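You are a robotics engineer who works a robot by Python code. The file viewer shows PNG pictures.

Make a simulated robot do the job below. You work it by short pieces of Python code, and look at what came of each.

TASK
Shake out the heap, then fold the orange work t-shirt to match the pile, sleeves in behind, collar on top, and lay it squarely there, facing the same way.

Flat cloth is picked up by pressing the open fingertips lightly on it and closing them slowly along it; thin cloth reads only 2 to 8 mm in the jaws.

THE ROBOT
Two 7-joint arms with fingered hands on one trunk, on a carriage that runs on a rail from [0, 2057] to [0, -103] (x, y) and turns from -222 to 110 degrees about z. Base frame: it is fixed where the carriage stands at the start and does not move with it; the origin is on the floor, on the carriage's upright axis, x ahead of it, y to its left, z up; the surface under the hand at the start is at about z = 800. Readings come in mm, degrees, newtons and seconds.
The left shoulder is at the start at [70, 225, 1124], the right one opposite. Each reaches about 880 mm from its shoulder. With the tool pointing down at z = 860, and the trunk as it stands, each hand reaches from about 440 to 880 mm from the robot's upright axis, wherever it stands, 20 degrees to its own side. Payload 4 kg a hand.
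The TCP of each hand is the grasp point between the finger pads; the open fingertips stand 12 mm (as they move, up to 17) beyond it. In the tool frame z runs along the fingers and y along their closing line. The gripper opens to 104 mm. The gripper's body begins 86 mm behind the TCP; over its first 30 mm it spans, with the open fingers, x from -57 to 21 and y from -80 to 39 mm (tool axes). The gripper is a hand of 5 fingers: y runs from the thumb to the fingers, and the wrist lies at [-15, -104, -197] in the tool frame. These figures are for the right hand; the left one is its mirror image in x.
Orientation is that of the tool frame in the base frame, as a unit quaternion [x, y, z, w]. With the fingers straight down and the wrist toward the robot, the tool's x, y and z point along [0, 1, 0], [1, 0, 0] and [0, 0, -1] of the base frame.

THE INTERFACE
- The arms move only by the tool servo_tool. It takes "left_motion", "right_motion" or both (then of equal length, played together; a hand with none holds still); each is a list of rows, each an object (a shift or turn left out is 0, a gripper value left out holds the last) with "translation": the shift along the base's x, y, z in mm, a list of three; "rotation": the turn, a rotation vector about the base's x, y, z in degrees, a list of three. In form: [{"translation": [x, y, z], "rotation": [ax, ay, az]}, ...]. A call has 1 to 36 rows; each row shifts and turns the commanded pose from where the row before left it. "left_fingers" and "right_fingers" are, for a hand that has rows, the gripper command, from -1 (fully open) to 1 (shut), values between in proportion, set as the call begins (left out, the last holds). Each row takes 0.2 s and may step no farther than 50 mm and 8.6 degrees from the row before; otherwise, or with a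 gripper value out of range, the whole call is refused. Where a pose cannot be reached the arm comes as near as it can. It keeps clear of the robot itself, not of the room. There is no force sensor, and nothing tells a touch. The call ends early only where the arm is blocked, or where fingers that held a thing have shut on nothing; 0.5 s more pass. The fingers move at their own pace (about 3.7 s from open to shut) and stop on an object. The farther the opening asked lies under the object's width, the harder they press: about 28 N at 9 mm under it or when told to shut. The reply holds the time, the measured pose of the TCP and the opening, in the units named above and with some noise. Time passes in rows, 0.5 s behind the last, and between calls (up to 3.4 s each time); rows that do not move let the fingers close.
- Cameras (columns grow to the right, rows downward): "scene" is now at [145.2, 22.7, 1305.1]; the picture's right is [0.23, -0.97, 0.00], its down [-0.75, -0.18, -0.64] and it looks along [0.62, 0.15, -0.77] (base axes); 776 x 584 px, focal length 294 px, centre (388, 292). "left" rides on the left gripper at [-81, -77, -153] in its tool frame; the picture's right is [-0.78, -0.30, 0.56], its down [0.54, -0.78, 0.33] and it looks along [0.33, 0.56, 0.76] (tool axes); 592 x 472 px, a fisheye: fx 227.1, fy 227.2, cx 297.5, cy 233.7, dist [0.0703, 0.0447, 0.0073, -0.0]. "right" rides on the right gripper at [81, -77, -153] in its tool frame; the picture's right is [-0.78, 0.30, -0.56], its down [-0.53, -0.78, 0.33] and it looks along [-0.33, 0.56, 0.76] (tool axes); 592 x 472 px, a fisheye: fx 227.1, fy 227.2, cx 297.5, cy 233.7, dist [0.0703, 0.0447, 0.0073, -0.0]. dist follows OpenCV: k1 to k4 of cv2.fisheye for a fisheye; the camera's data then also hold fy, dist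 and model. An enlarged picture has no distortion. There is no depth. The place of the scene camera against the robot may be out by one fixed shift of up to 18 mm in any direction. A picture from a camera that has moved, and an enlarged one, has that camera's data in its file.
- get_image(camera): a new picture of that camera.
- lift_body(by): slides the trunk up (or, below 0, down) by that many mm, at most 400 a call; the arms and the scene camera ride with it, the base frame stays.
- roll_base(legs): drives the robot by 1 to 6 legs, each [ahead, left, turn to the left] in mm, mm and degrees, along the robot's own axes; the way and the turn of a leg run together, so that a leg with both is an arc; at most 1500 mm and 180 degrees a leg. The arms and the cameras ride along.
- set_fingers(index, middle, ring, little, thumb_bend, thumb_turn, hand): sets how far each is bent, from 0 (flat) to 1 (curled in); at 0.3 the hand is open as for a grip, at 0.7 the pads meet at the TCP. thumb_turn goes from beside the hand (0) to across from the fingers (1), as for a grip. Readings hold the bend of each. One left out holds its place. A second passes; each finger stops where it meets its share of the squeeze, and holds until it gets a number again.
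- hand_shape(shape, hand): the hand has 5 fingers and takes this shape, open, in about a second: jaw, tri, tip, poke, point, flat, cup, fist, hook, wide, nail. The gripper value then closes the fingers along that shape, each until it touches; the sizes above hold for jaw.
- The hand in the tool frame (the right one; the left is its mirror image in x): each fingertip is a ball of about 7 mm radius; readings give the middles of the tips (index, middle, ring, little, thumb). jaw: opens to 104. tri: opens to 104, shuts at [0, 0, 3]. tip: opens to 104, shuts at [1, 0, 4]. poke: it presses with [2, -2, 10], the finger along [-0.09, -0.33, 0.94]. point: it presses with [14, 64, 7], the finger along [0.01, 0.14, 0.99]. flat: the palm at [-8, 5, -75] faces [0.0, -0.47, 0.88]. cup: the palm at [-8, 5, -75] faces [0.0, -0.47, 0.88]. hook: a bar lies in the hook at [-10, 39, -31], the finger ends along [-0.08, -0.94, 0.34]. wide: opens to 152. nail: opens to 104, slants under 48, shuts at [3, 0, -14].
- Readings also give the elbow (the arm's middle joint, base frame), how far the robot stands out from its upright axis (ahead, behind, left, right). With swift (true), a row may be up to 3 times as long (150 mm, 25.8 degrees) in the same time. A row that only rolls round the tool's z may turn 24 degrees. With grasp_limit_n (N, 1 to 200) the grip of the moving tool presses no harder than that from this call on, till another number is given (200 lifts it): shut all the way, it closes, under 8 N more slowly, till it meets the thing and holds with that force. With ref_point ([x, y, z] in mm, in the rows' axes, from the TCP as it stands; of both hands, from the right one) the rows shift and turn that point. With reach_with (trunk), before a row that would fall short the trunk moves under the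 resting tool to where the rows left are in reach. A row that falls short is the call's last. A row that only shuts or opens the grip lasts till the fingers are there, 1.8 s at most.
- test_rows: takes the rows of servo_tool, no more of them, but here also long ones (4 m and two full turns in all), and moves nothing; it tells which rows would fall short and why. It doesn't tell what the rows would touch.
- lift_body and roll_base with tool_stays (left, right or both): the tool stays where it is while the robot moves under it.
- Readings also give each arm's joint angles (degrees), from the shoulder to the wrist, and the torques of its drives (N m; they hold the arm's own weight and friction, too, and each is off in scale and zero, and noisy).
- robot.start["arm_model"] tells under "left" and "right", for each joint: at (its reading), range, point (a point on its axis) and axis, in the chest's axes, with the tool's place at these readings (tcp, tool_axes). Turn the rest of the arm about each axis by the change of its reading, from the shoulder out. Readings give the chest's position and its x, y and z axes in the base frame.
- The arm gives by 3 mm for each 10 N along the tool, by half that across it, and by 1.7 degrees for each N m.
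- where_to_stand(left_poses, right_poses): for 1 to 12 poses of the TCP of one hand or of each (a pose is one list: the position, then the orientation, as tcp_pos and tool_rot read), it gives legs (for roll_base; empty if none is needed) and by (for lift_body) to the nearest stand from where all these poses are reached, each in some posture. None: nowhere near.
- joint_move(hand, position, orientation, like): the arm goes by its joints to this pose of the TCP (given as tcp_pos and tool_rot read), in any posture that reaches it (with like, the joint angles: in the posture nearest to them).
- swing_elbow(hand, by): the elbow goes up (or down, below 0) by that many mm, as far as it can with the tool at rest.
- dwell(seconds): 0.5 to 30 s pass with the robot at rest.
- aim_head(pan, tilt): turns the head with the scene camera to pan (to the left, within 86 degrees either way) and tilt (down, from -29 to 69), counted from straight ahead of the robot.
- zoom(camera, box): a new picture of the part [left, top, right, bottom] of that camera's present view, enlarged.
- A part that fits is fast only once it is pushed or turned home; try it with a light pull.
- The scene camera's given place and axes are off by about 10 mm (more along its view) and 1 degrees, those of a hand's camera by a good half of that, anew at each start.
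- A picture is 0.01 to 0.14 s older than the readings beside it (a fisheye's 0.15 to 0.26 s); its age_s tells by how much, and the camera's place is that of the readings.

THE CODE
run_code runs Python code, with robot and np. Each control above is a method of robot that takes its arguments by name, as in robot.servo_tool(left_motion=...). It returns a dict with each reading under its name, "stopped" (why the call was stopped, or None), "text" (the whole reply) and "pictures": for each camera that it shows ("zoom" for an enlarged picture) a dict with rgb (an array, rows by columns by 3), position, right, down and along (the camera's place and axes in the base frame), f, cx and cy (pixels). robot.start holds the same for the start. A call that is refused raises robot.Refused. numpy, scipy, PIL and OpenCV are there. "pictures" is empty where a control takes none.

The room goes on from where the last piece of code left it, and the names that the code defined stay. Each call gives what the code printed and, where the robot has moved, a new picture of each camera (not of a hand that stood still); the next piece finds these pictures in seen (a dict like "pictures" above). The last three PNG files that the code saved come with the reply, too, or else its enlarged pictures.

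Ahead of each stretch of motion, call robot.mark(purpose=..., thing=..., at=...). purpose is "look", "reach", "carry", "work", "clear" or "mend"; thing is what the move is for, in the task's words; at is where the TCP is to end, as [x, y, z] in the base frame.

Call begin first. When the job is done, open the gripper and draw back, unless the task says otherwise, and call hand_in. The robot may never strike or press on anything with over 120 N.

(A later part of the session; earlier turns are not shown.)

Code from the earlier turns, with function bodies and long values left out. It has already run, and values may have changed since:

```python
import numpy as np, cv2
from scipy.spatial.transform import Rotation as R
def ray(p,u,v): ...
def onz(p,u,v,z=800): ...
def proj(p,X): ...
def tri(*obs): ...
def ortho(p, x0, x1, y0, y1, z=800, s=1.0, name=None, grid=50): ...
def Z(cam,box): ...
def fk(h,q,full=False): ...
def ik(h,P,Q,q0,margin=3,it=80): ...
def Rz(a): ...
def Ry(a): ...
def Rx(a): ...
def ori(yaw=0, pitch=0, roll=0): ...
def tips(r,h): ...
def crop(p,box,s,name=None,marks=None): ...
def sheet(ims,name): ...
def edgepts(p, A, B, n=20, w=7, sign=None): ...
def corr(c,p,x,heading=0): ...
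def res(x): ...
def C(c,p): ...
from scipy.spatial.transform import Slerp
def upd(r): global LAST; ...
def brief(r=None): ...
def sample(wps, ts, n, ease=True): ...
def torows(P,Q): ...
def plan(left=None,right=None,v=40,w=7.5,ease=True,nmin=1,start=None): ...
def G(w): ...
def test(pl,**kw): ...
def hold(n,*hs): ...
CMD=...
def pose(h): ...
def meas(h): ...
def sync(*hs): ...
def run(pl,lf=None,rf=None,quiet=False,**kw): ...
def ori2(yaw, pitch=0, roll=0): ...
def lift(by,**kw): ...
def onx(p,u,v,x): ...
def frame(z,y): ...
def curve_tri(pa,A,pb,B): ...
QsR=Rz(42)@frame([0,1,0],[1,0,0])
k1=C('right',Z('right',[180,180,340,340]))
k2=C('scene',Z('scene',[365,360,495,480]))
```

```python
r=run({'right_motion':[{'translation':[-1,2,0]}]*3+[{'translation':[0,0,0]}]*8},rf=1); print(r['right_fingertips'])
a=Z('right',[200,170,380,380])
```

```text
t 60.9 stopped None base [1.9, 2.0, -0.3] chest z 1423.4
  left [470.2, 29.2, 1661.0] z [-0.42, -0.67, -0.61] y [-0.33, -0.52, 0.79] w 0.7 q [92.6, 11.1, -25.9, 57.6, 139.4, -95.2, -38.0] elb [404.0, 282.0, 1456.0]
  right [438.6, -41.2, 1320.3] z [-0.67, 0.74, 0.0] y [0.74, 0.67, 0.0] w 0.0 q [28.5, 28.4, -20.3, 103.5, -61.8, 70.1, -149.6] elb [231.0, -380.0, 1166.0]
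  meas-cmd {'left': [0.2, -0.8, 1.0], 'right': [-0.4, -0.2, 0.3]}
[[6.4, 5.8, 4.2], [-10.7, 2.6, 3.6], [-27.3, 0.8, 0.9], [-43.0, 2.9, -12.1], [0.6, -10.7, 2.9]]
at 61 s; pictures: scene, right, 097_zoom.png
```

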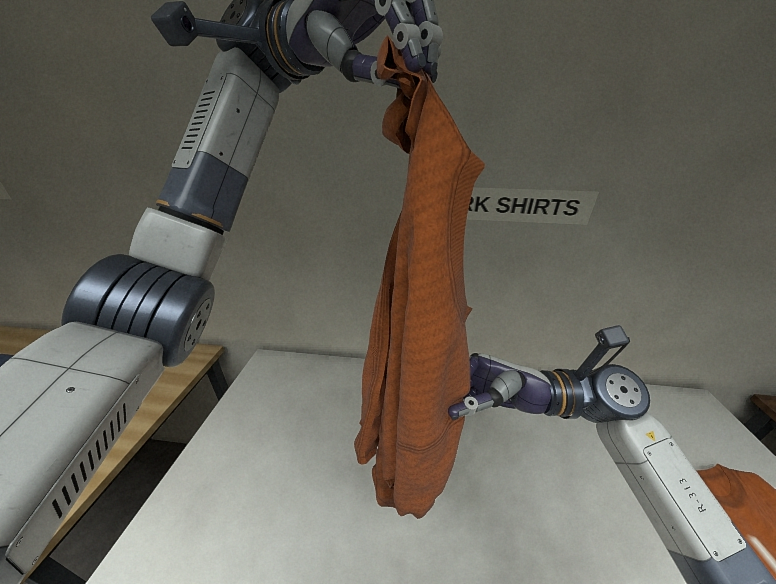

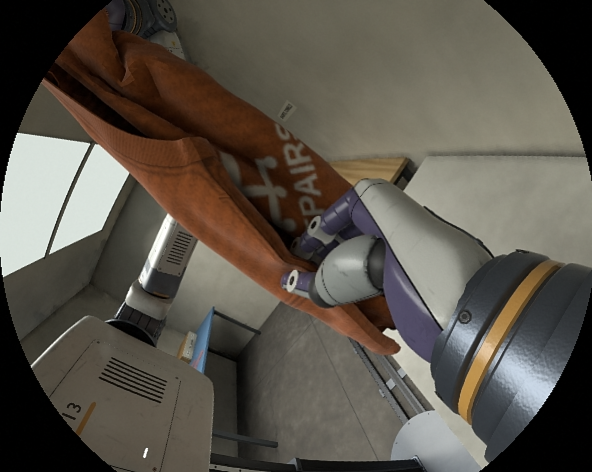

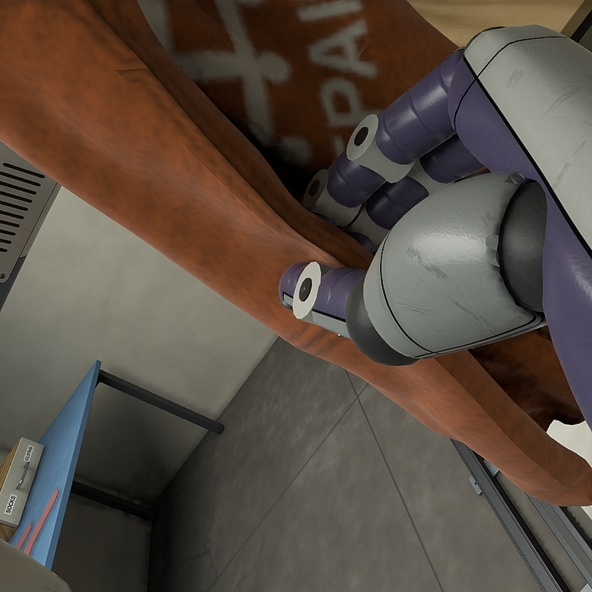

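```python
QsL=Rz(-15)@frame([0,-1,0],[1,0,0])
QhR=ori2(25,40,0)
def mid(A,B,t): return Slerp([0,1],R.from_matrix([A,B]))([t]).as_matrix()[0]
pl=plan(left=[([490,160,1560],mid(CMD['left'][1],QsL,.5)),([490,185,1400],QsL)],
        right=[([480,-140,1490],mid(QsR,QhR,.55)),([490,-40,1620],QhR)],v=30,w=7)
test(pl)
```

```text
16 rows: every row is in reach
left fingertips at the last pose, as now bent (base frame): [[498.0, 177.0, 1408.0], [498.0, 177.0, 1391.0], [491.0, 184.0, 1374.0], [496.0, 196.0, 1359.0], [486.0, 184.0, 1401.0]]
right fingertips at the last pose, as now bent (base frame): [[492.0, -32.0, 1619.0], [498.0, -47.0, 1617.0], [501.0, -64.0, 1619.0], [501.0, -82.0, 1630.0], [486.0, -42.0, 1613.0]]
at 65 s; pictures: scene
```

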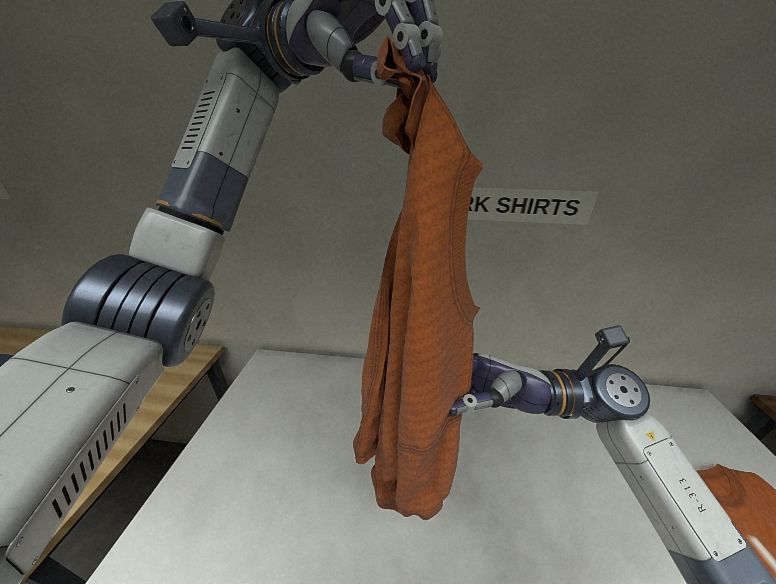

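```python
def track(pl):
    out={}
    for m,v in pl.items():
        h=m.split('_')[0]; out[h]=CMD[h][0]+np.cumsum([x['translation'] for x in v],0)
    return out
pl=plan(left=[([490,165,1545],mid(CMD['left'][1],QsL,.45))],right=[([485,-150,1530],mid(QsR,QhR,.6))],v=30,w=7)
T=track(pl); print(np.linalg.norm(T['left']-T['right'],axis=1))
robot.mark(purpose='work',thing='orange work t-shirt (spread between the hands)',at=[485,-150,1530])
r=run(pl); print(r['right_fingertips'])
```

```text
[332.1 311.3 290.1 272.7 262.8 262.5 271.  285.4 301.6 315.4]
t 67.8 stopped None base [1.9, 2.0, -0.3] chest z 1424.8
  left [490.1, 163.8, 1546.3] z [-0.51, -0.81, -0.3] y [0.44, -0.55, 0.71] w 0.7 q [61.0, 36.4, -17.6, 84.0, 142.3, -77.9, -6.2] elb [322.0, 422.0, 1307.0]
  right [484.1, -150.7, 1529.9] z [0.02, 0.67, -0.74] y [0.86, 0.37, 0.36] w 0.0 q [69.6, 47.7, -18.5, 112.1, -85.7, 78.9, -139.3] elb [296.0, -472.0, 1361.0]
  meas-cmd {'left': [0.1, -1.2, 1.3], 'right': [-0.9, -0.7, -0.1]}
[[7.2, 3.6, 5.2], [-10.1, 1.7, 4.5], [-27.0, -0.2, 1.1], [-43.4, 1.3, -11.5], [1.0, -6.6, 3.2]]
at 68 s; pictures: scene, right, left
```

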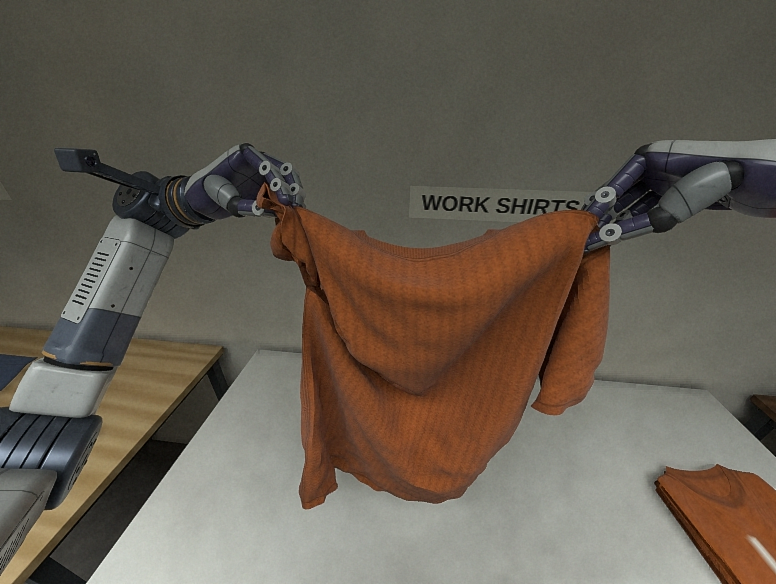

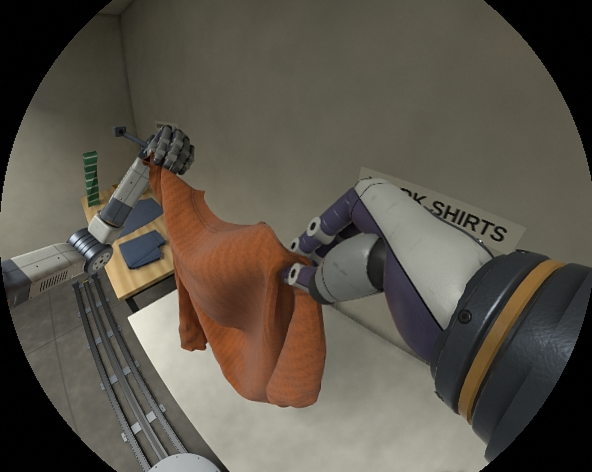

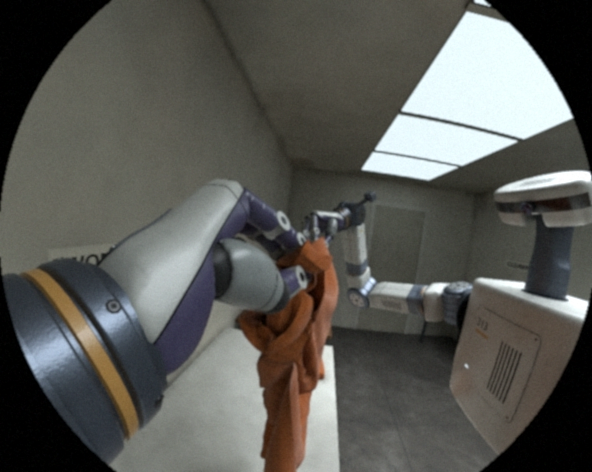

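```python
a=Z('scene',[540,170,660,280]); b=Z('scene',[230,165,380,315]); c=Z('right',[240,200,350,320])
```

```text
at 72 s; pictures: 103_zoom.png, 104_zoom.png, 105_zoom.png
```

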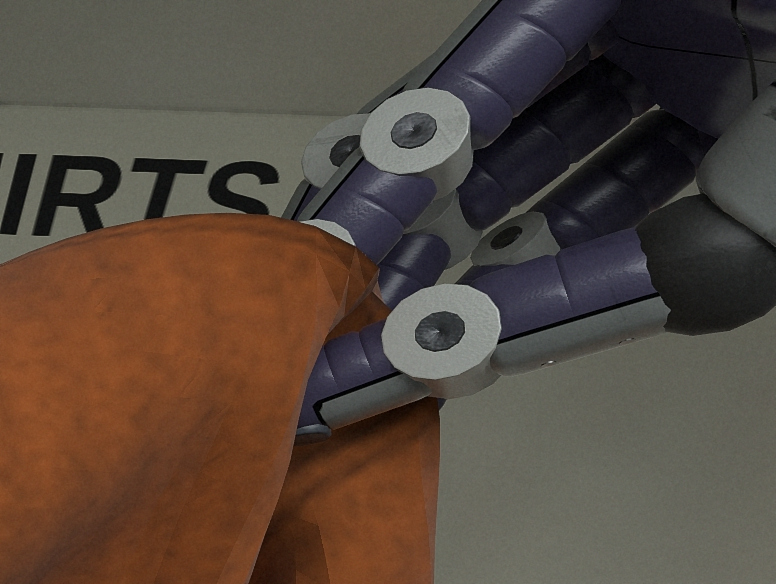

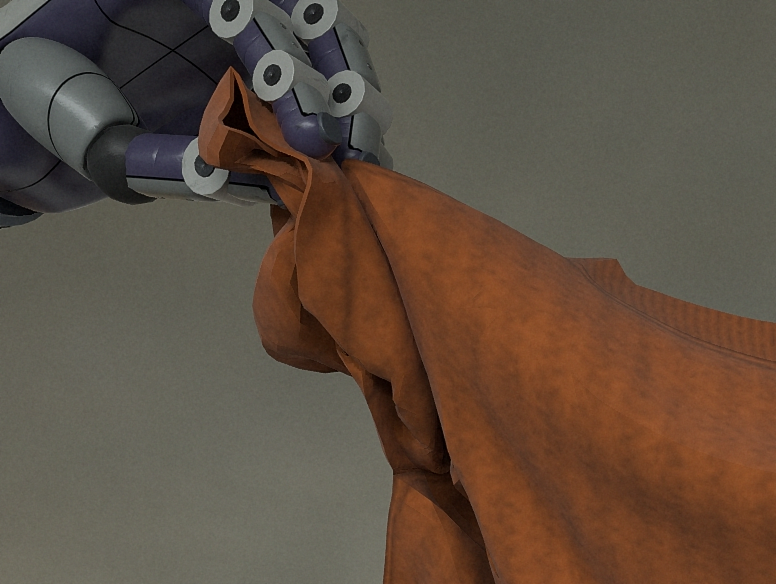

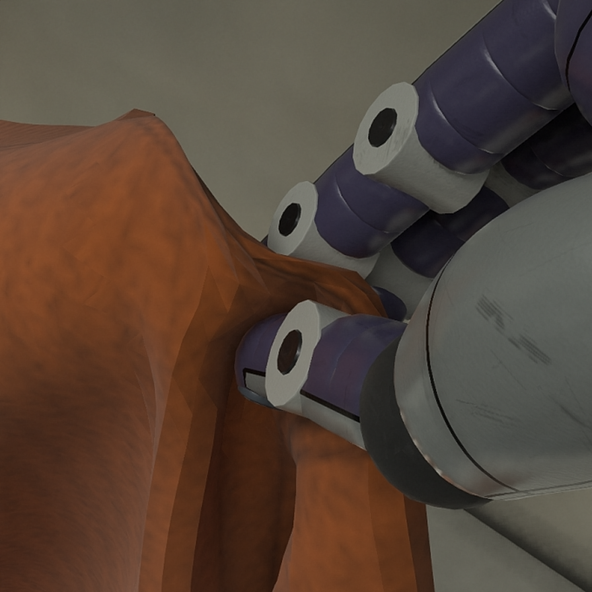

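```python
pl=plan(left=[([490,170,1400],QsL)],right=[([490,-40,1620],QhR)],v=28,w=7)
T=track(pl); print(np.linalg.norm(T['left']-T['right'],axis=1))
robot.mark(purpose='work',thing='orange work t-shirt (hang from one shoulder)',at=[490,-40,1620])
r=run(pl,quiet=True)
robot.mark(purpose='clear',thing='orange work t-shirt (bunched sleeve)',at=[490,230,1300])
pl=plan(left=[([490,235,1300],QsL)],v=20)
pl['left_motion']=hold(4,'left')['left_motion']+pl['left_motion']
r=run(pl,lf=G(70)); print(r['right_fingertips'])
```

```text
[307.4 297.9 289.1 283.2 281.5 284.2 290.1 297.6 304.1]
t 77.7 stopped None base [1.9, 2.0, -0.3] chest z 1422.9
  left [490.2, 234.0, 1301.5] z [-0.26, -0.97, 0.01] y [0.97, -0.26, 0.0] w 70.3 q [11.6, 57.3, -9.1, 100.1, 142.8, -54.6, 10.9] elb [127.0, 509.0, 1244.0]
  right [489.4, -40.0, 1619.6] z [0.58, 0.27, -0.76] y [0.69, 0.32, 0.64] w 0.0 q [102.0, 29.9, -44.2, 117.5, -124.2, 91.1, -127.7] elb [362.0, -382.0, 1500.0]
  meas-cmd {'left': [0.2, -1.0, 1.5], 'right': [-0.6, 0.0, -0.4]}
[[7.2, 3.6, 5.2], [-10.6, 1.5, 2.8], [-27.0, -0.2, 1.1], [-43.4, 1.3, -11.5], [1.0, -6.6, 3.2]]
at 78 s; pictures: scene, right, left
```

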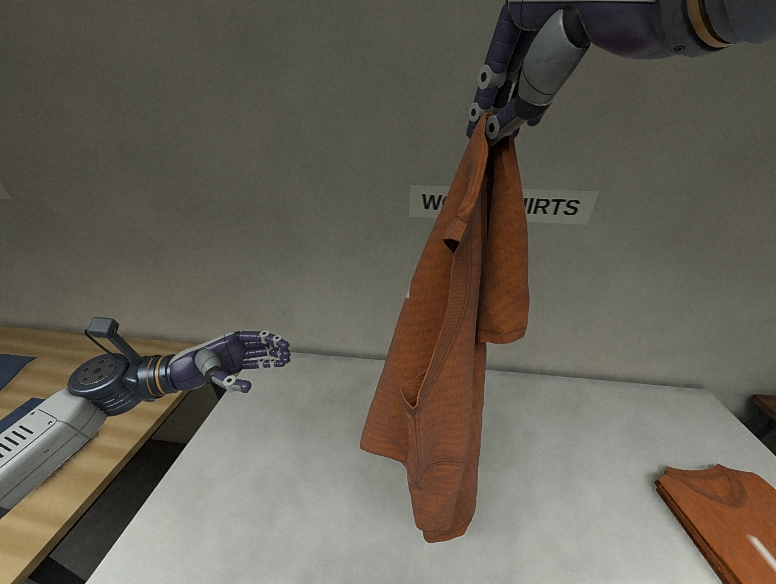

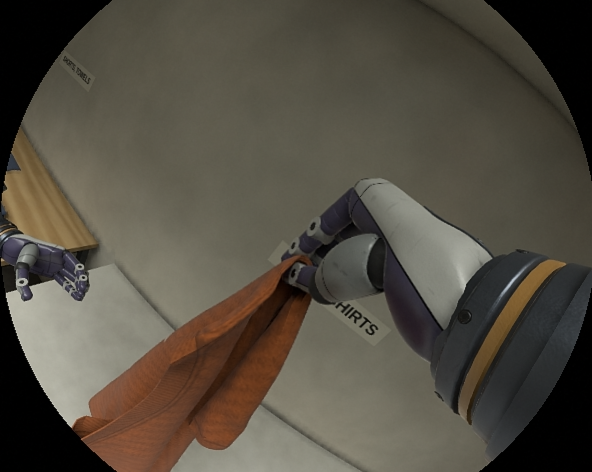

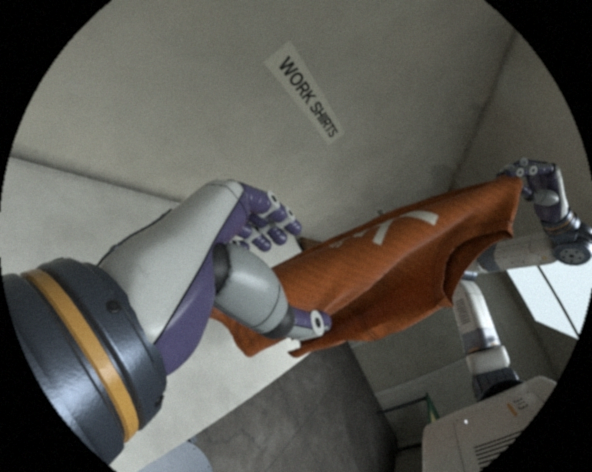

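```python
k2=C('scene',Z('scene',[365,385,505,550])); k1=C('left',Z('left',[290,250,460,380]))
```

```text
at 82 s; pictures: 109_zoom.png, 110_zoom.png
```

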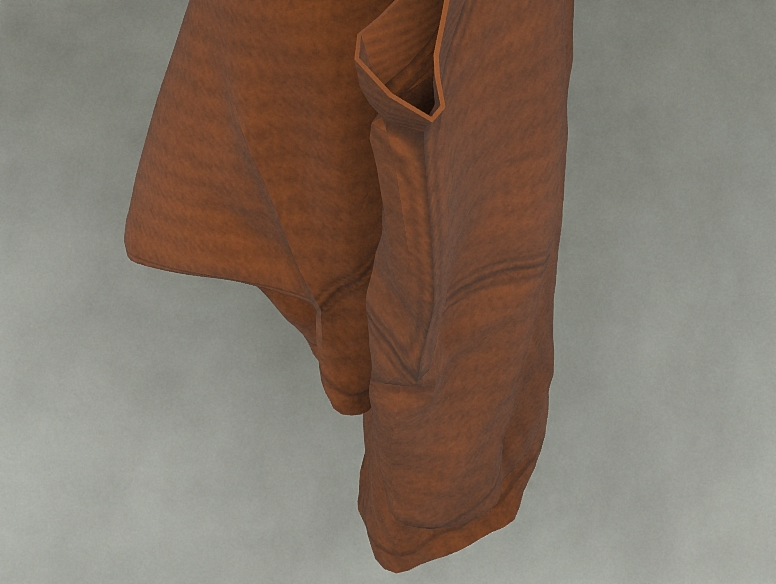

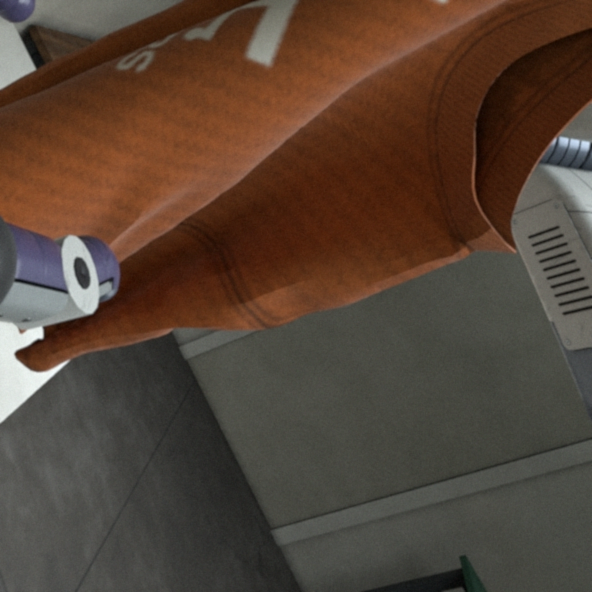

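```python
print('collar end',tri((k2,432,121),(k1,516,250)))
print('S',tri((k2,421,378),(k1,262,328)))
c=curve_tri(k1,[(262,328),(245,305),(228,275),(212,245),(192,222)],k2,[(421,378),(395,350),(370,318),(360,275),(322,308)])
print(k1['position'],k2['position'])
```

```text
collar end (array([ 352.9,  -25.1, 1403. ]), [1.0, 1.0])
S (array([ 361.7,  -37.7, 1259.2]), [0.4, 0.4])
(262, 328) (array([ 361.7,  -37.7, 1259.2]), [0.4, 0.4]) [421. 378.]
(245, 305) (array([ 379.8,  -20.9, 1261. ]), [0.1, 0.1]) [368.7 312.5]
(228, 275) (array([ 396.3,  -18.8, 1259.6]), [3.1, 3.1]) [360. 275.]
(212, 245) (array([ 408.2,  -21.1, 1254.8]), [11.2, 11.2]) [360. 275.]
(192, 222) (array([ 420. ,  -22.7, 1246.7]), [17.5, 17.5]) [360. 275.]
[ 456.   399.2 1374.1] [ 183.     9.6 1630.1]
at 82 s; pictures: none, as the robot has not moved
```

```python
QhR2=ori2(-15,40,0); PR2=np.array([590,-70,1625.])
Sp=PR2+Rz(-40)@(np.array([362,-38,1259.])-[490,-40,1620]); print(Sp)
QsL=Rz(42)@frame([0,-1,0],[1,0,0]); zt_=QsL[:,2]
pre=Sp-100*zt_+[0,0,20]; print(pre)
pl=plan(left=[(pre,QsL)],right=[(PR2,QhR2)],v=16,w=5)
test(pl)
```

```text
[ 493.2   13.8 1264. ]
[ 426.3   88.1 1284. ]
12 rows: left hand would fall short: row 9, 10, 11, 12 (row 9: joint 4 at its end (1 is at the shoulder); short by 8.0 mm and 3.0 degrees; the last pose is in reach with the trunk moved by -350.0 mm; with reach_with the robot looks for a place from which the rows are in reach)
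left fingertips at the last pose, as now bent (base frame): [[460.0, 112.0, 1291.0], [460.0, 112.0, 1274.0], [457.0, 115.0, 1258.0], [450.0, 126.0, 1242.0], [396.0, 56.0, 1285.0]]
right fingertips at the last pose, as now bent (base frame): [[597.0, -65.0, 1624.0], [590.0, -82.0, 1622.0], [583.0, -97.0, 1624.0], [571.0, -110.0, 1635.0], [586.0, -69.0, 1618.0]]
at 85 s; pictures: scene
```

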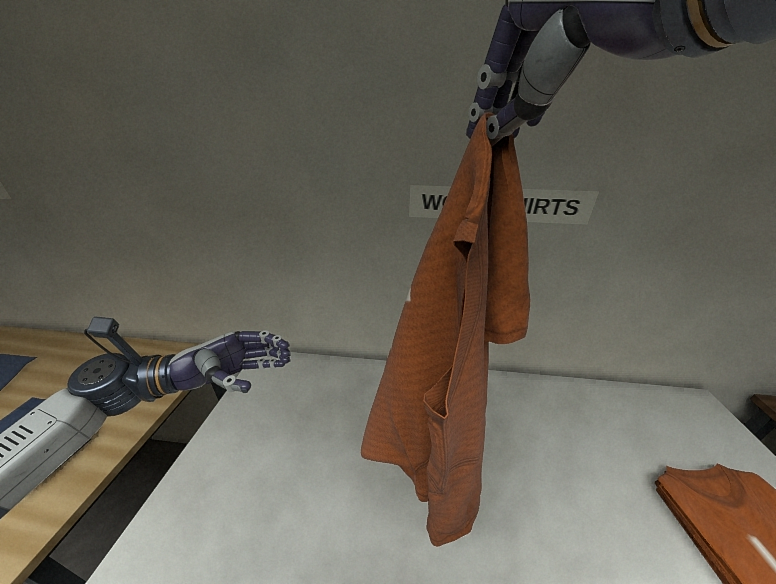

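```python
QhR2=ori2(-22,42,0); PR2=np.array([660,-70,1625.])
Sp=PR2+Rz(-47)@(np.array([362,-55,1259.])-[490,-40,1620]); print(Sp)
QsL=Rz(36)@frame([0,-1,0],[1,0,0]); zt_=QsL[:,2]
pre=Sp-100*zt_+[0,0,20]; print(pre)
pl=plan(left=[(pre,QsL)],right=[(PR2,QhR2)],v=16,w=5)
t=robot.test_rows(**pl)['text']; print(t[:300])
if 'every row' in t:
    robot.mark(purpose='reach',thing='orange work t-shirt (left shoulder)',at=pre.round().tolist())
    r=run(pl)
```

```text
[ 561.7   13.4 1264. ]
[ 503.    94.3 1284. ]
every row is in reach
left fingertips at the last pose, as now bent (base frame): [[539.0, 115.0, 1291.0], [539.0, 115.0, 1274.0], [537.0, 118.0, 1258.0], [531.0, 130.0, 1242.0], [470.0, 66.0, 1285.0]]
right fingertips at the last pose, as now bent (base frame): [[668.0, -66.0, 1624.0], [658.0, -82.
t 91.8 stopped None base [1.9, 2.0, -0.3] chest z 1423.5
  left [503.0, 93.5, 1285.2] z [0.59, -0.81, 0.01] y [0.81, 0.59, 0.0] w 70.3 q [28.4, 53.0, -59.1, 136.8, 146.1, 54.7, -9.6] elb [183.0, 486.0, 1236.0]
  right [659.4, -70.4, 1624.7] z [0.62, -0.25, -0.75] y [0.69, -0.28, 0.67] w 0.0 q [123.6, 14.8, -87.1, 81.6, -138.9, 96.5, -103.8] elb [348.0, -292.0, 1609.0]
  meas-cmd {'left': [0.1, -0.8, 1.2], 'right': [-0.6, -0.4, -0.3]}
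at 92 s; pictures: scene, right, left
```

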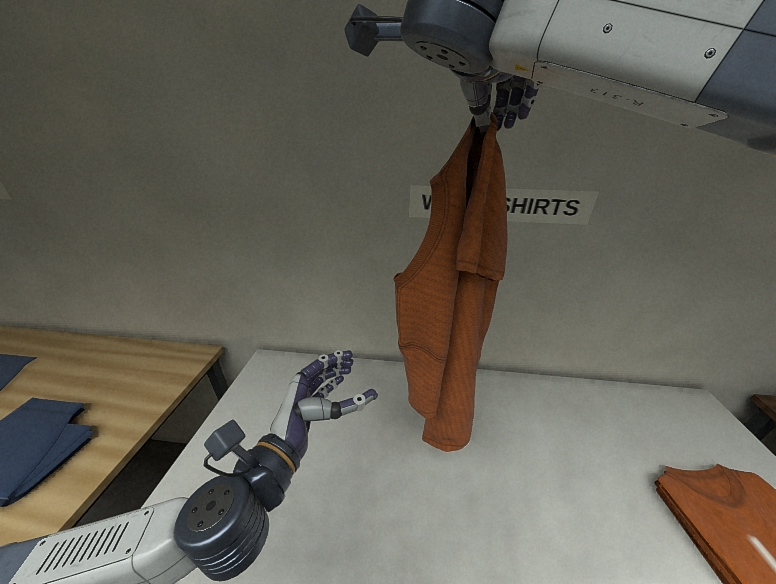

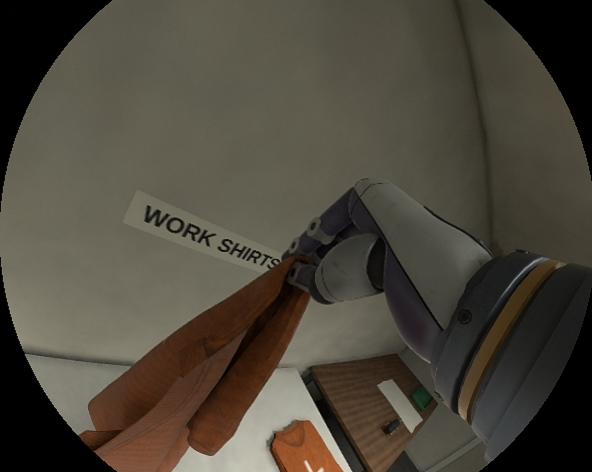

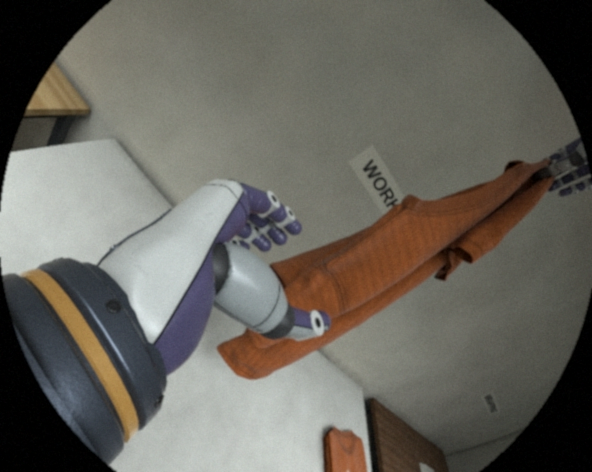

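```python
k2=C('scene',Z('scene',[365,260,485,390])); k1=C('left',Z('left',[270,185,430,345]))
```

```text
at 96 s; pictures: 116_zoom.png, 117_zoom.png
```

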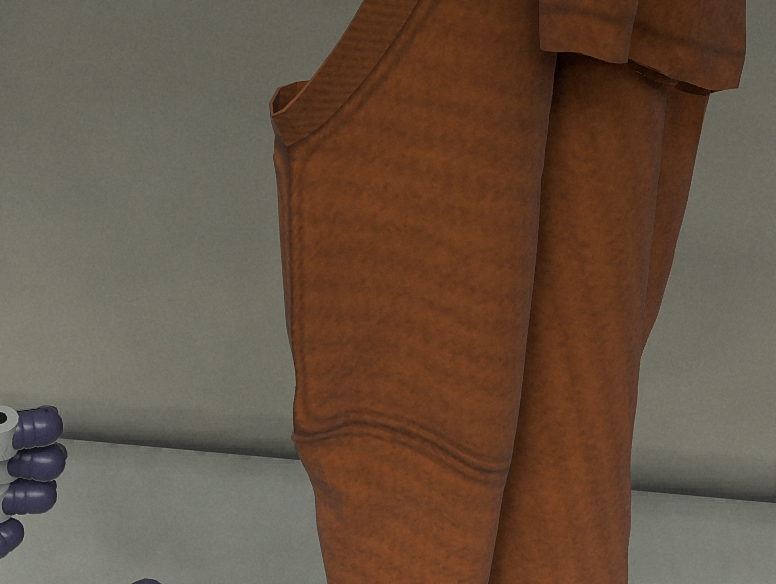

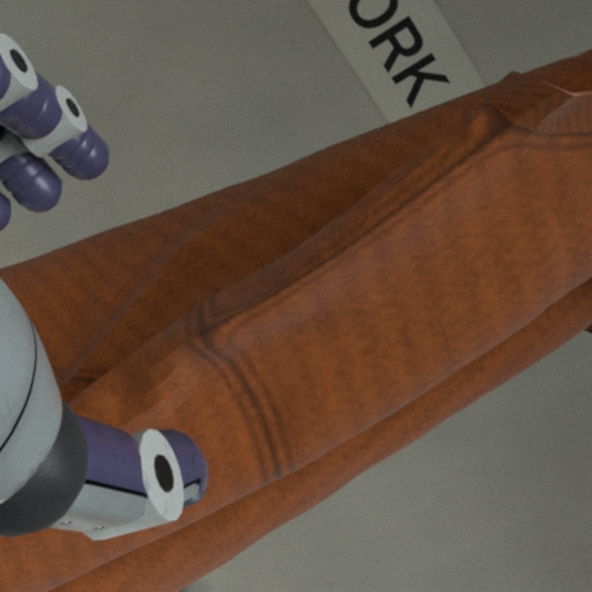

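```python
print('collar seam',tri((k2,289,147),(k1,507,124)))
print('S',tri((k2,298,437),(k1,200,338)))
c=curve_tri(k1,[(225,355),(245,385),(262,425),(275,470)],k2,[(298,437),(360,425),(420,440),(470,468),(505,474)])
```

```text
collar seam (array([ 581.9,   31.3, 1391.7]), [0.8, 0.8])
S (array([ 571.2,   22.7, 1266.6]), [1.5, 1.5])
(225, 355) (array([ 560.3,   20.5, 1275.4]), [0.0, 0.0]) [301.2 436.4]
(245, 385) (array([ 577.2,   -8.1, 1267. ]), [0.0, 0.0]) [375.4 428.8]
(262, 425) (array([ 577.4,  -29. , 1261.2]), [0.0, 0.0]) [427.7 444.3]
(275, 470) (array([ 573.1,  -48.2, 1254.4]), [0.0, 0.0]) [475.4 468.9]
at 96 s; pictures: none, as the robot has not moved
```

```python
QsL=Rz(22)@frame([0,-1,0],[1,0,0])
pl=plan(left=[([558,55,1284],QsL),([582,-3,1283],QsL)],v=20,w=5)
t=robot.test_rows(**pl)['text']; print(t[:300])
if 'every row' in t:
    robot.mark(purpose='reach',thing='orange work t-shirt (left shoulder)',at=[582,-3,1283])
    r=run(pl); a=Z('left',[215,170,395,380])
```

```text
every row is in reach
left fingertips at the last pose, as now bent (base frame): [[622.0, 8.0, 1290.0], [622.0, 8.0, 1273.0], [621.0, 12.0, 1257.0], [618.0, 25.0, 1241.0], [543.0, -23.0, 1284.0]]
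t 99.0 stopped None base [1.9, 2.0, -0.3] chest z 1423.5
  left [582.0, -4.2, 1284.4] z [0.38, -0.93, 0.0] y [0.93, 0.38, 0.0] w 70.3 q [44.5, 39.0, -64.8, 116.0, 157.6, 36.5, -13.9] elb [269.0, 425.0, 1233.0]
  right [659.3, -70.1, 1624.8] z [0.62, -0.25, -0.74] y [0.69, -0.28, 0.67] w 0.0 q [123.6, 14.7, -87.1, 81.6, -138.9, 96.5, -103.8] elb [348.0, -292.0, 1609.0]
  meas-cmd {'left': [-0.0, -1.2, 1.4], 'right': [-0.7, -0.1, -0.2]}
at 99 s; pictures: scene, left, 120_zoom.png
```

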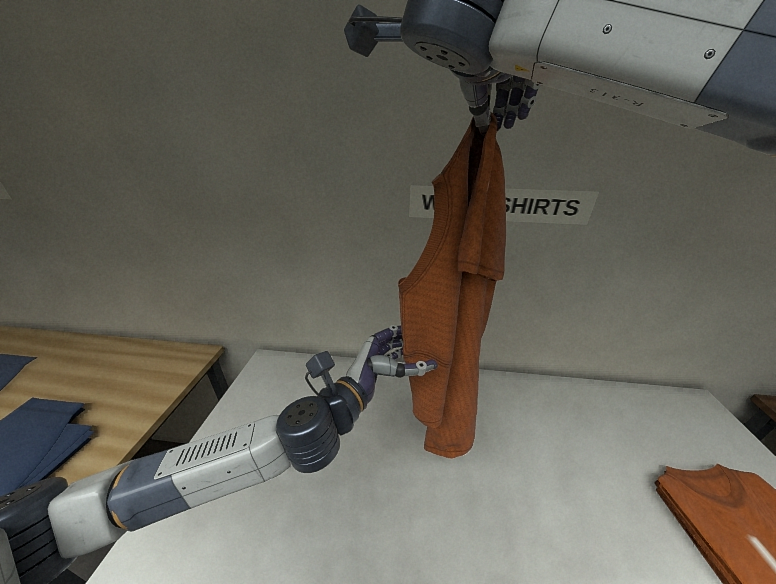

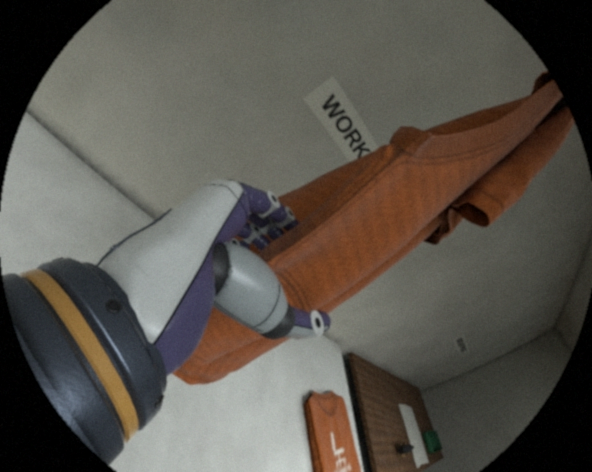

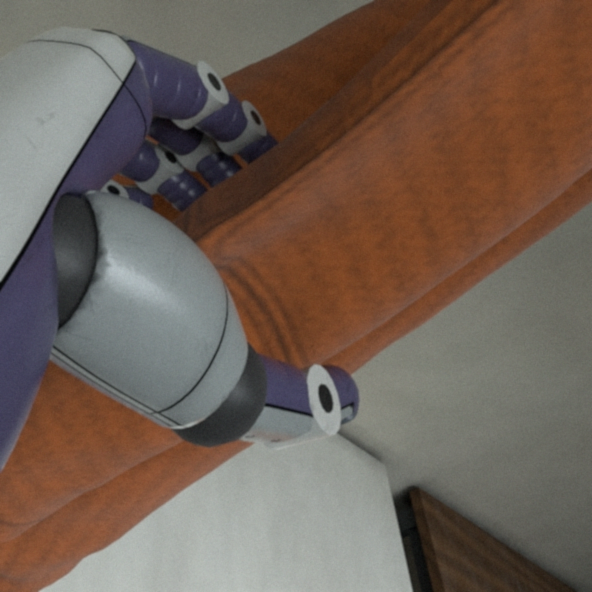

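```python
r=run({'left_motion':[{'translation':[0.5,-2,0]}]*3+[{'translation':[0,0,0]}]*8},lf=1); print(r['left_fingertips'])
a=Z('left',[215,170,395,380])
```

```text
t 102.0 stopped None base [1.9, 2.0, -0.3] chest z 1423.5
  left [583.3, -9.5, 1284.0] z [0.38, -0.93, 0.0] y [0.93, 0.38, 0.0] w 0.0 q [44.7, 38.0, -65.1, 115.5, 157.6, 36.9, -14.2] elb [272.0, 420.0, 1231.0]
  right [659.3, -70.2, 1624.8] z [0.62, -0.25, -0.74] y [0.69, -0.28, 0.67] w 0.0 q [123.6, 14.7, -87.1, 81.6, -138.9, 96.4, -103.8] elb [348.0, -292.0, 1609.0]
  meas-cmd {'left': [-0.2, -0.5, 1.0], 'right': [-0.7, -0.2, -0.2]}
[[-7.4, 2.6, 3.3], [10.9, 3.2, 4.8], [26.8, 4.4, 0.7], [41.8, 2.1, -12.2], [0.6, -10.9, 3.5]]
at 102 s; pictures: scene, left, 123_zoom.png
```

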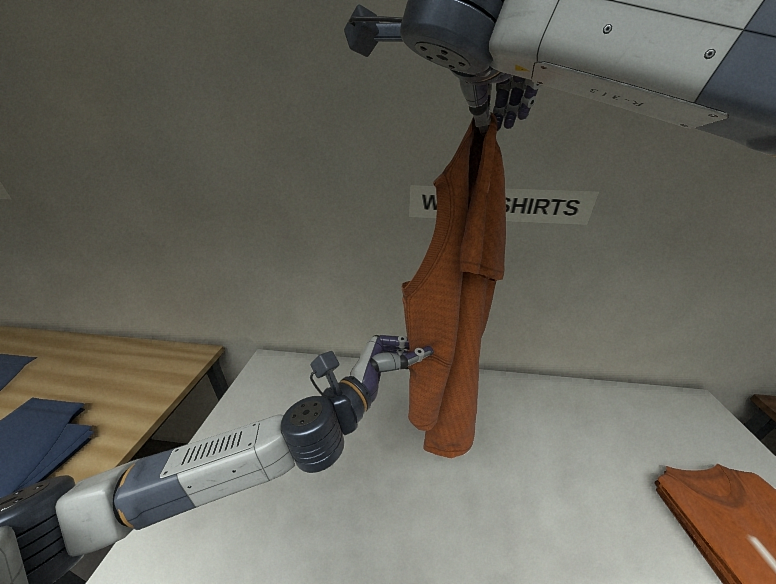

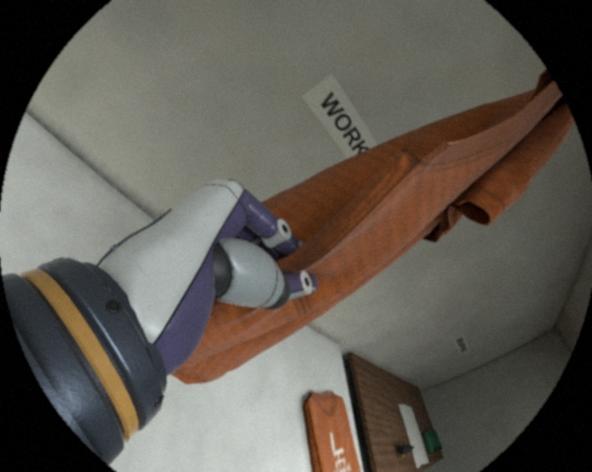

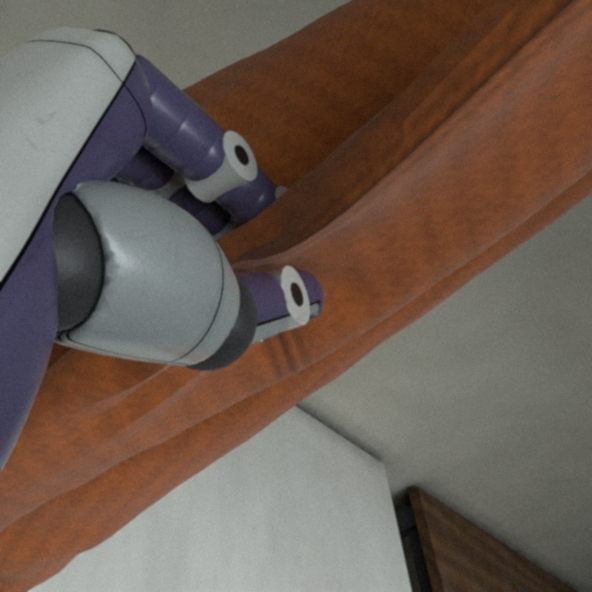

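```python
QL=ori2(-25,40,0); QR=ori2(25,40,0)
pl=plan(left=[([600,130,1420],mid(QsL,QL,.55)),([600,180,1570],QL)],right=[([630,-140,1600],mid(QhR2,QR,.55)),([600,-180,1570],QR)],v=30,w=7)
T=track(pl); print(np.linalg.norm(T['left']-T['right'],axis=1))
t=robot.test_rows(**pl)['text']; print(t[:400])
if 'every row' in t:
    robot.mark(purpose='work',thing='orange work t-shirt (spread by the shoulders)',at=[600,180,1570])
    r=run(pl); print(r['left_fingertips'],r['right_fingertips'])
```

```text
[349.  341.6 334.6 329.1 325.7 324.5 325.1 326.8 330.4 335.7 342.1 348.8
 355.  360. ]
left hand would fall short: row 9, 10, 11, 12, 13, 14 (row 9: joint 3, 5 at its end (1 is at the shoulder); short by 31.0 mm and 8.0 degrees; another posture of the arm reaches the last pose; with reach_with the robot looks for a place from which the rows are in reach)
left fingertips at the last pose, as now bent (base frame): [[603.0, 171.0, 1570.0], [606.0, 189.0, 1568.0], [611.0, 204.0, 1570.0
at 106 s; pictures: scene
```

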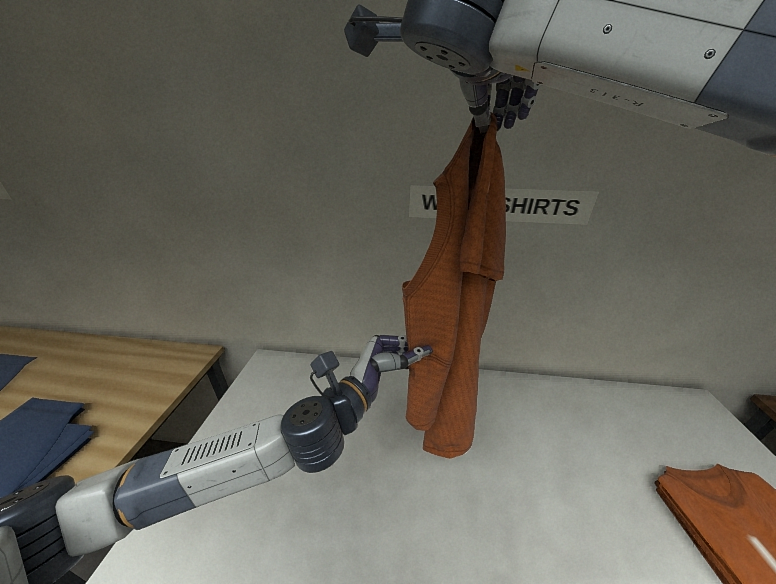

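```python
def ok(pl,**kw):
    n=len(next(iter(pl.values())))
    if n>36:
        k=int(np.ceil(n/36)); q={}
        for m,v in pl.items():
            q[m]=[]
            for i in range(0,n,k):
                t=np.sum([x['translation'] for x in v[i:i+k]],0); rr=R.identity()
                for x in v[i:i+k]: rr=R.from_rotvec(np.radians(x['rotation']))*rr
                q[m].append({'translation':t.tolist(),'rotation':np.degrees(rr.as_rotvec()).tolist()})
        pl=q
    t=robot.test_rows(**pl,**kw)['text']; good='every row' in t
    print(n,'rows', 'OK' if good else ' / '.join(l[:260] for l in t.split('\n') if 'short' in l)); return good
F0=frame([0,-1,0],[1,0,0])
cands={}
for a in(-5,-20):
    Q1=Rz(a)@F0
    pl=plan(left=[([590,90,1360],Q1),([595,160,1490],mid(Q1,QL,.55)),([600,180,1570],QL)],right=[([645,-100,1610],mid(QhR2,QR,.3)),([620,-160,1590],mid(QhR2,QR,.7)),([600,-180,1570],QR)],v=30,w=7)
    T=track(pl); print(np.linalg.norm(T['left']-T['right'],axis=1).max()); ok(pl); cands[a]=pl
```

```text
360.0100027777007
18 rows OK
359.99000138892757
21 rows OK
at 109 s; pictures: scene
```

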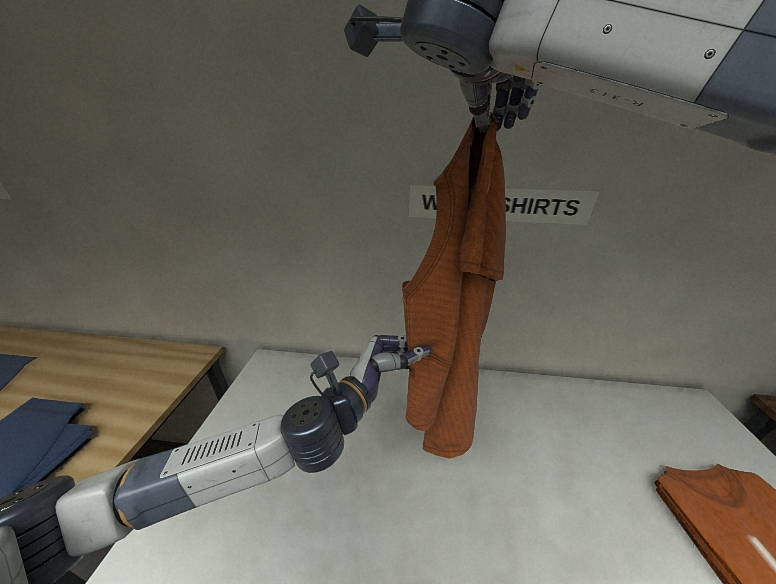

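```python
robot.mark(purpose='work',thing='orange work t-shirt (spread by the shoulders)',at=[600,180,1570])
r=run(cands[-5]); print(r['left_fingertips'],r['right_fingertips'])
```

```text
t 113.3 stopped None base [1.9, 2.0, -0.3] chest z 1424.1
  left [600.2, 178.5, 1571.3] z [0.58, -0.27, -0.77] y [0.69, -0.33, 0.64] w 0.0 q [118.4, 59.0, -83.6, 107.6, 73.8, -46.9, 38.1] elb [238.0, 506.0, 1517.0]
  right [600.0, -180.5, 1570.4] z [0.59, 0.27, -0.76] y [0.69, 0.32, 0.65] w 0.0 q [111.6, 58.6, -75.0, 107.9, -108.4, 50.5, -142.9] elb [248.0, -505.0, 1500.0]
  meas-cmd {'left': [0.2, -1.5, 1.3], 'right': [-0.0, -0.5, 0.4]}
[[-6.8, 3.6, 4.5], [12.9, 1.5, 3.5], [26.7, -0.7, -0.5], [41.8, 2.1, -12.2], [2.1, -5.2, 3.6]] [[7.0, 5.1, 4.4], [-10.5, 0.3, 4.4], [-27.0, -0.2, 1.1], [-43.4, 1.3, -11.5], [1.0, -6.0, 2.8]]
at 113 s; pictures: scene, right, left
```

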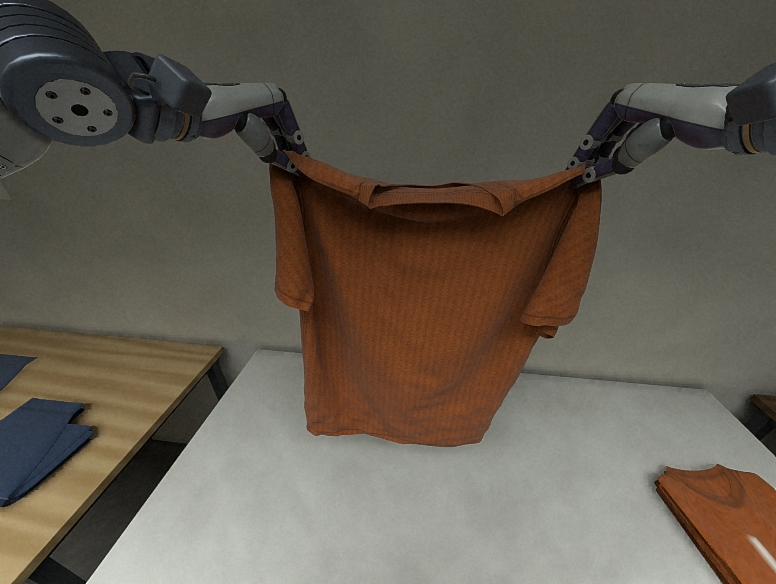

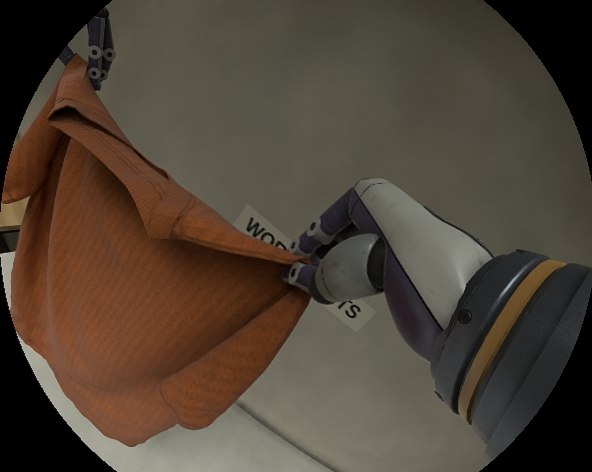

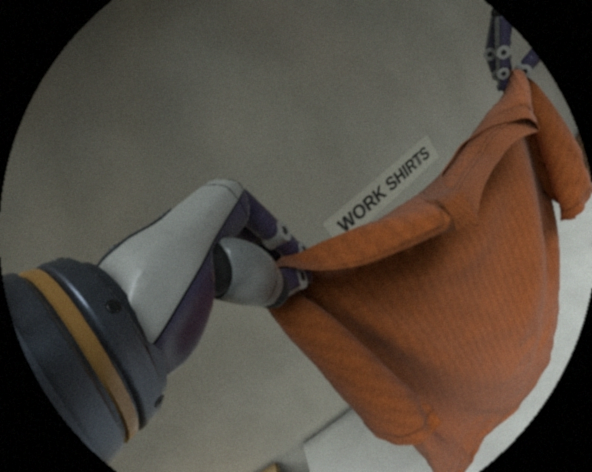

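```python
sc=C('scene',robot.get_image(camera='scene')['pictures']['scene'])
for uv in [(307,434),(400,444),(481,442),(366,178),(512,182)]: print(uv,onx(sc,*uv,600))
a=Z('scene',[255,135,625,460])
def both(rowsL,rowsR=None):
    return {'left_motion':rowsL,'right_motion':rowsR or rowsL}
QL=ori2(-25,22,0); QR=ori2(25,22,0)
pl=plan(left=[([590,184,1540],QL)],right=[([590,-184,1540],QR)],v=20,w=6)
sh=[[0,0,70],[0,0,0],[25,0,-110],[0,0,0],[-25,0,110],[0,0,0],[25,0,-110],[0,0,0],[-25,0,40]]
for m in pl: pl[m]+= [{'translation':t,'rotation':[0,0,0]} for t in sh]
ok(pl)
```

```text
(307, 434) [600.  254.4 955.8]
(400, 444) [600.   24.1 959.6]
(481, 442) [ 600.  -157.6 1003.1]
(366, 178) [ 600.    88.2 1558.6]
(512, 182) [ 600.  -104.1 1559.1]
13 rows OK
at 118 s; pictures: scene, 133_zoom.png
```

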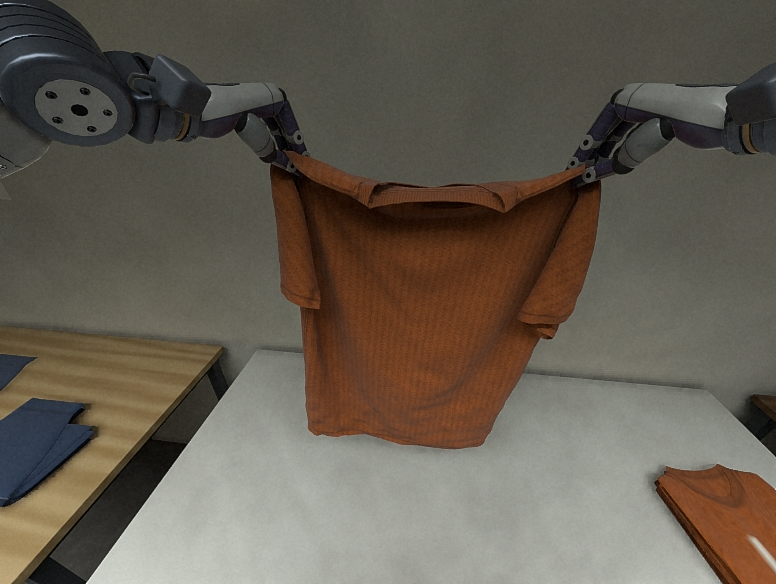

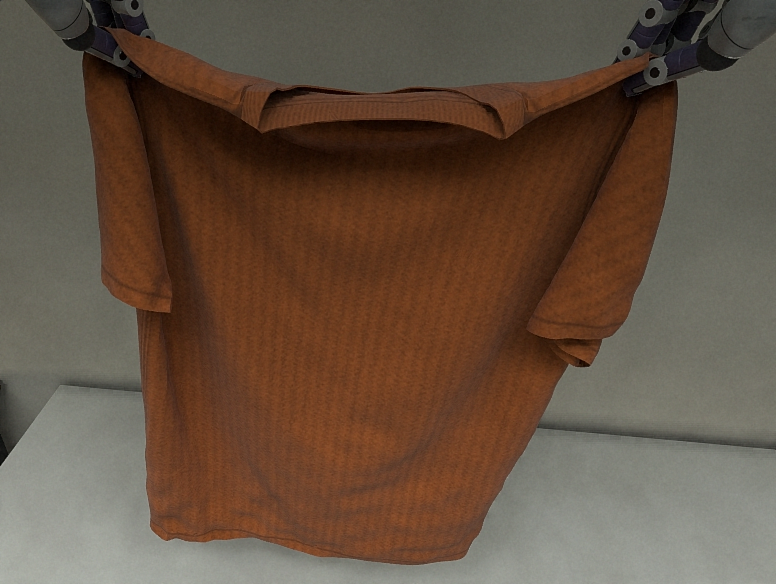

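```python
robot.mark(purpose='work',thing='orange work t-shirt (shake out)',at=[590,184,1540])
r=run(pl,swift=True); print(r['left_fingertips'],r['right_fingertips'])
```

```text
t 121.9 stopped None base [1.9, 2.0, -0.3] chest z 1423.5
  left [584.0, 182.6, 1543.4] z [0.34, -0.16, -0.93] y [0.84, -0.39, 0.38] w 0.0 q [122.3, 53.9, -85.4, 100.6, 89.0, -62.7, 29.1] elb [252.0, 488.0, 1541.0]
  right [583.8, -184.5, 1543.2] z [0.34, 0.16, -0.93] y [0.84, 0.39, 0.38] w 0.0 q [115.6, 53.4, -76.3, 100.8, -94.4, 67.1, -151.0] elb [265.0, -486.0, 1522.0]
  meas-cmd {'left': [-6.0, -1.4, 3.4], 'right': [-6.2, -0.5, 3.2]}
[[-6.4, 4.3, 3.7], [12.4, 2.6, 5.6], [26.7, -0.7, -0.5], [41.8, 2.1, -12.2], [2.9, -3.6, 1.8]] [[7.0, 5.1, 4.4], [-10.5, 0.3, 4.4], [-27.0, -0.2, 1.1], [-43.4, 1.3, -11.5], [1.0, -6.0, 2.8]]
at 122 s; pictures: scene, right, left
```

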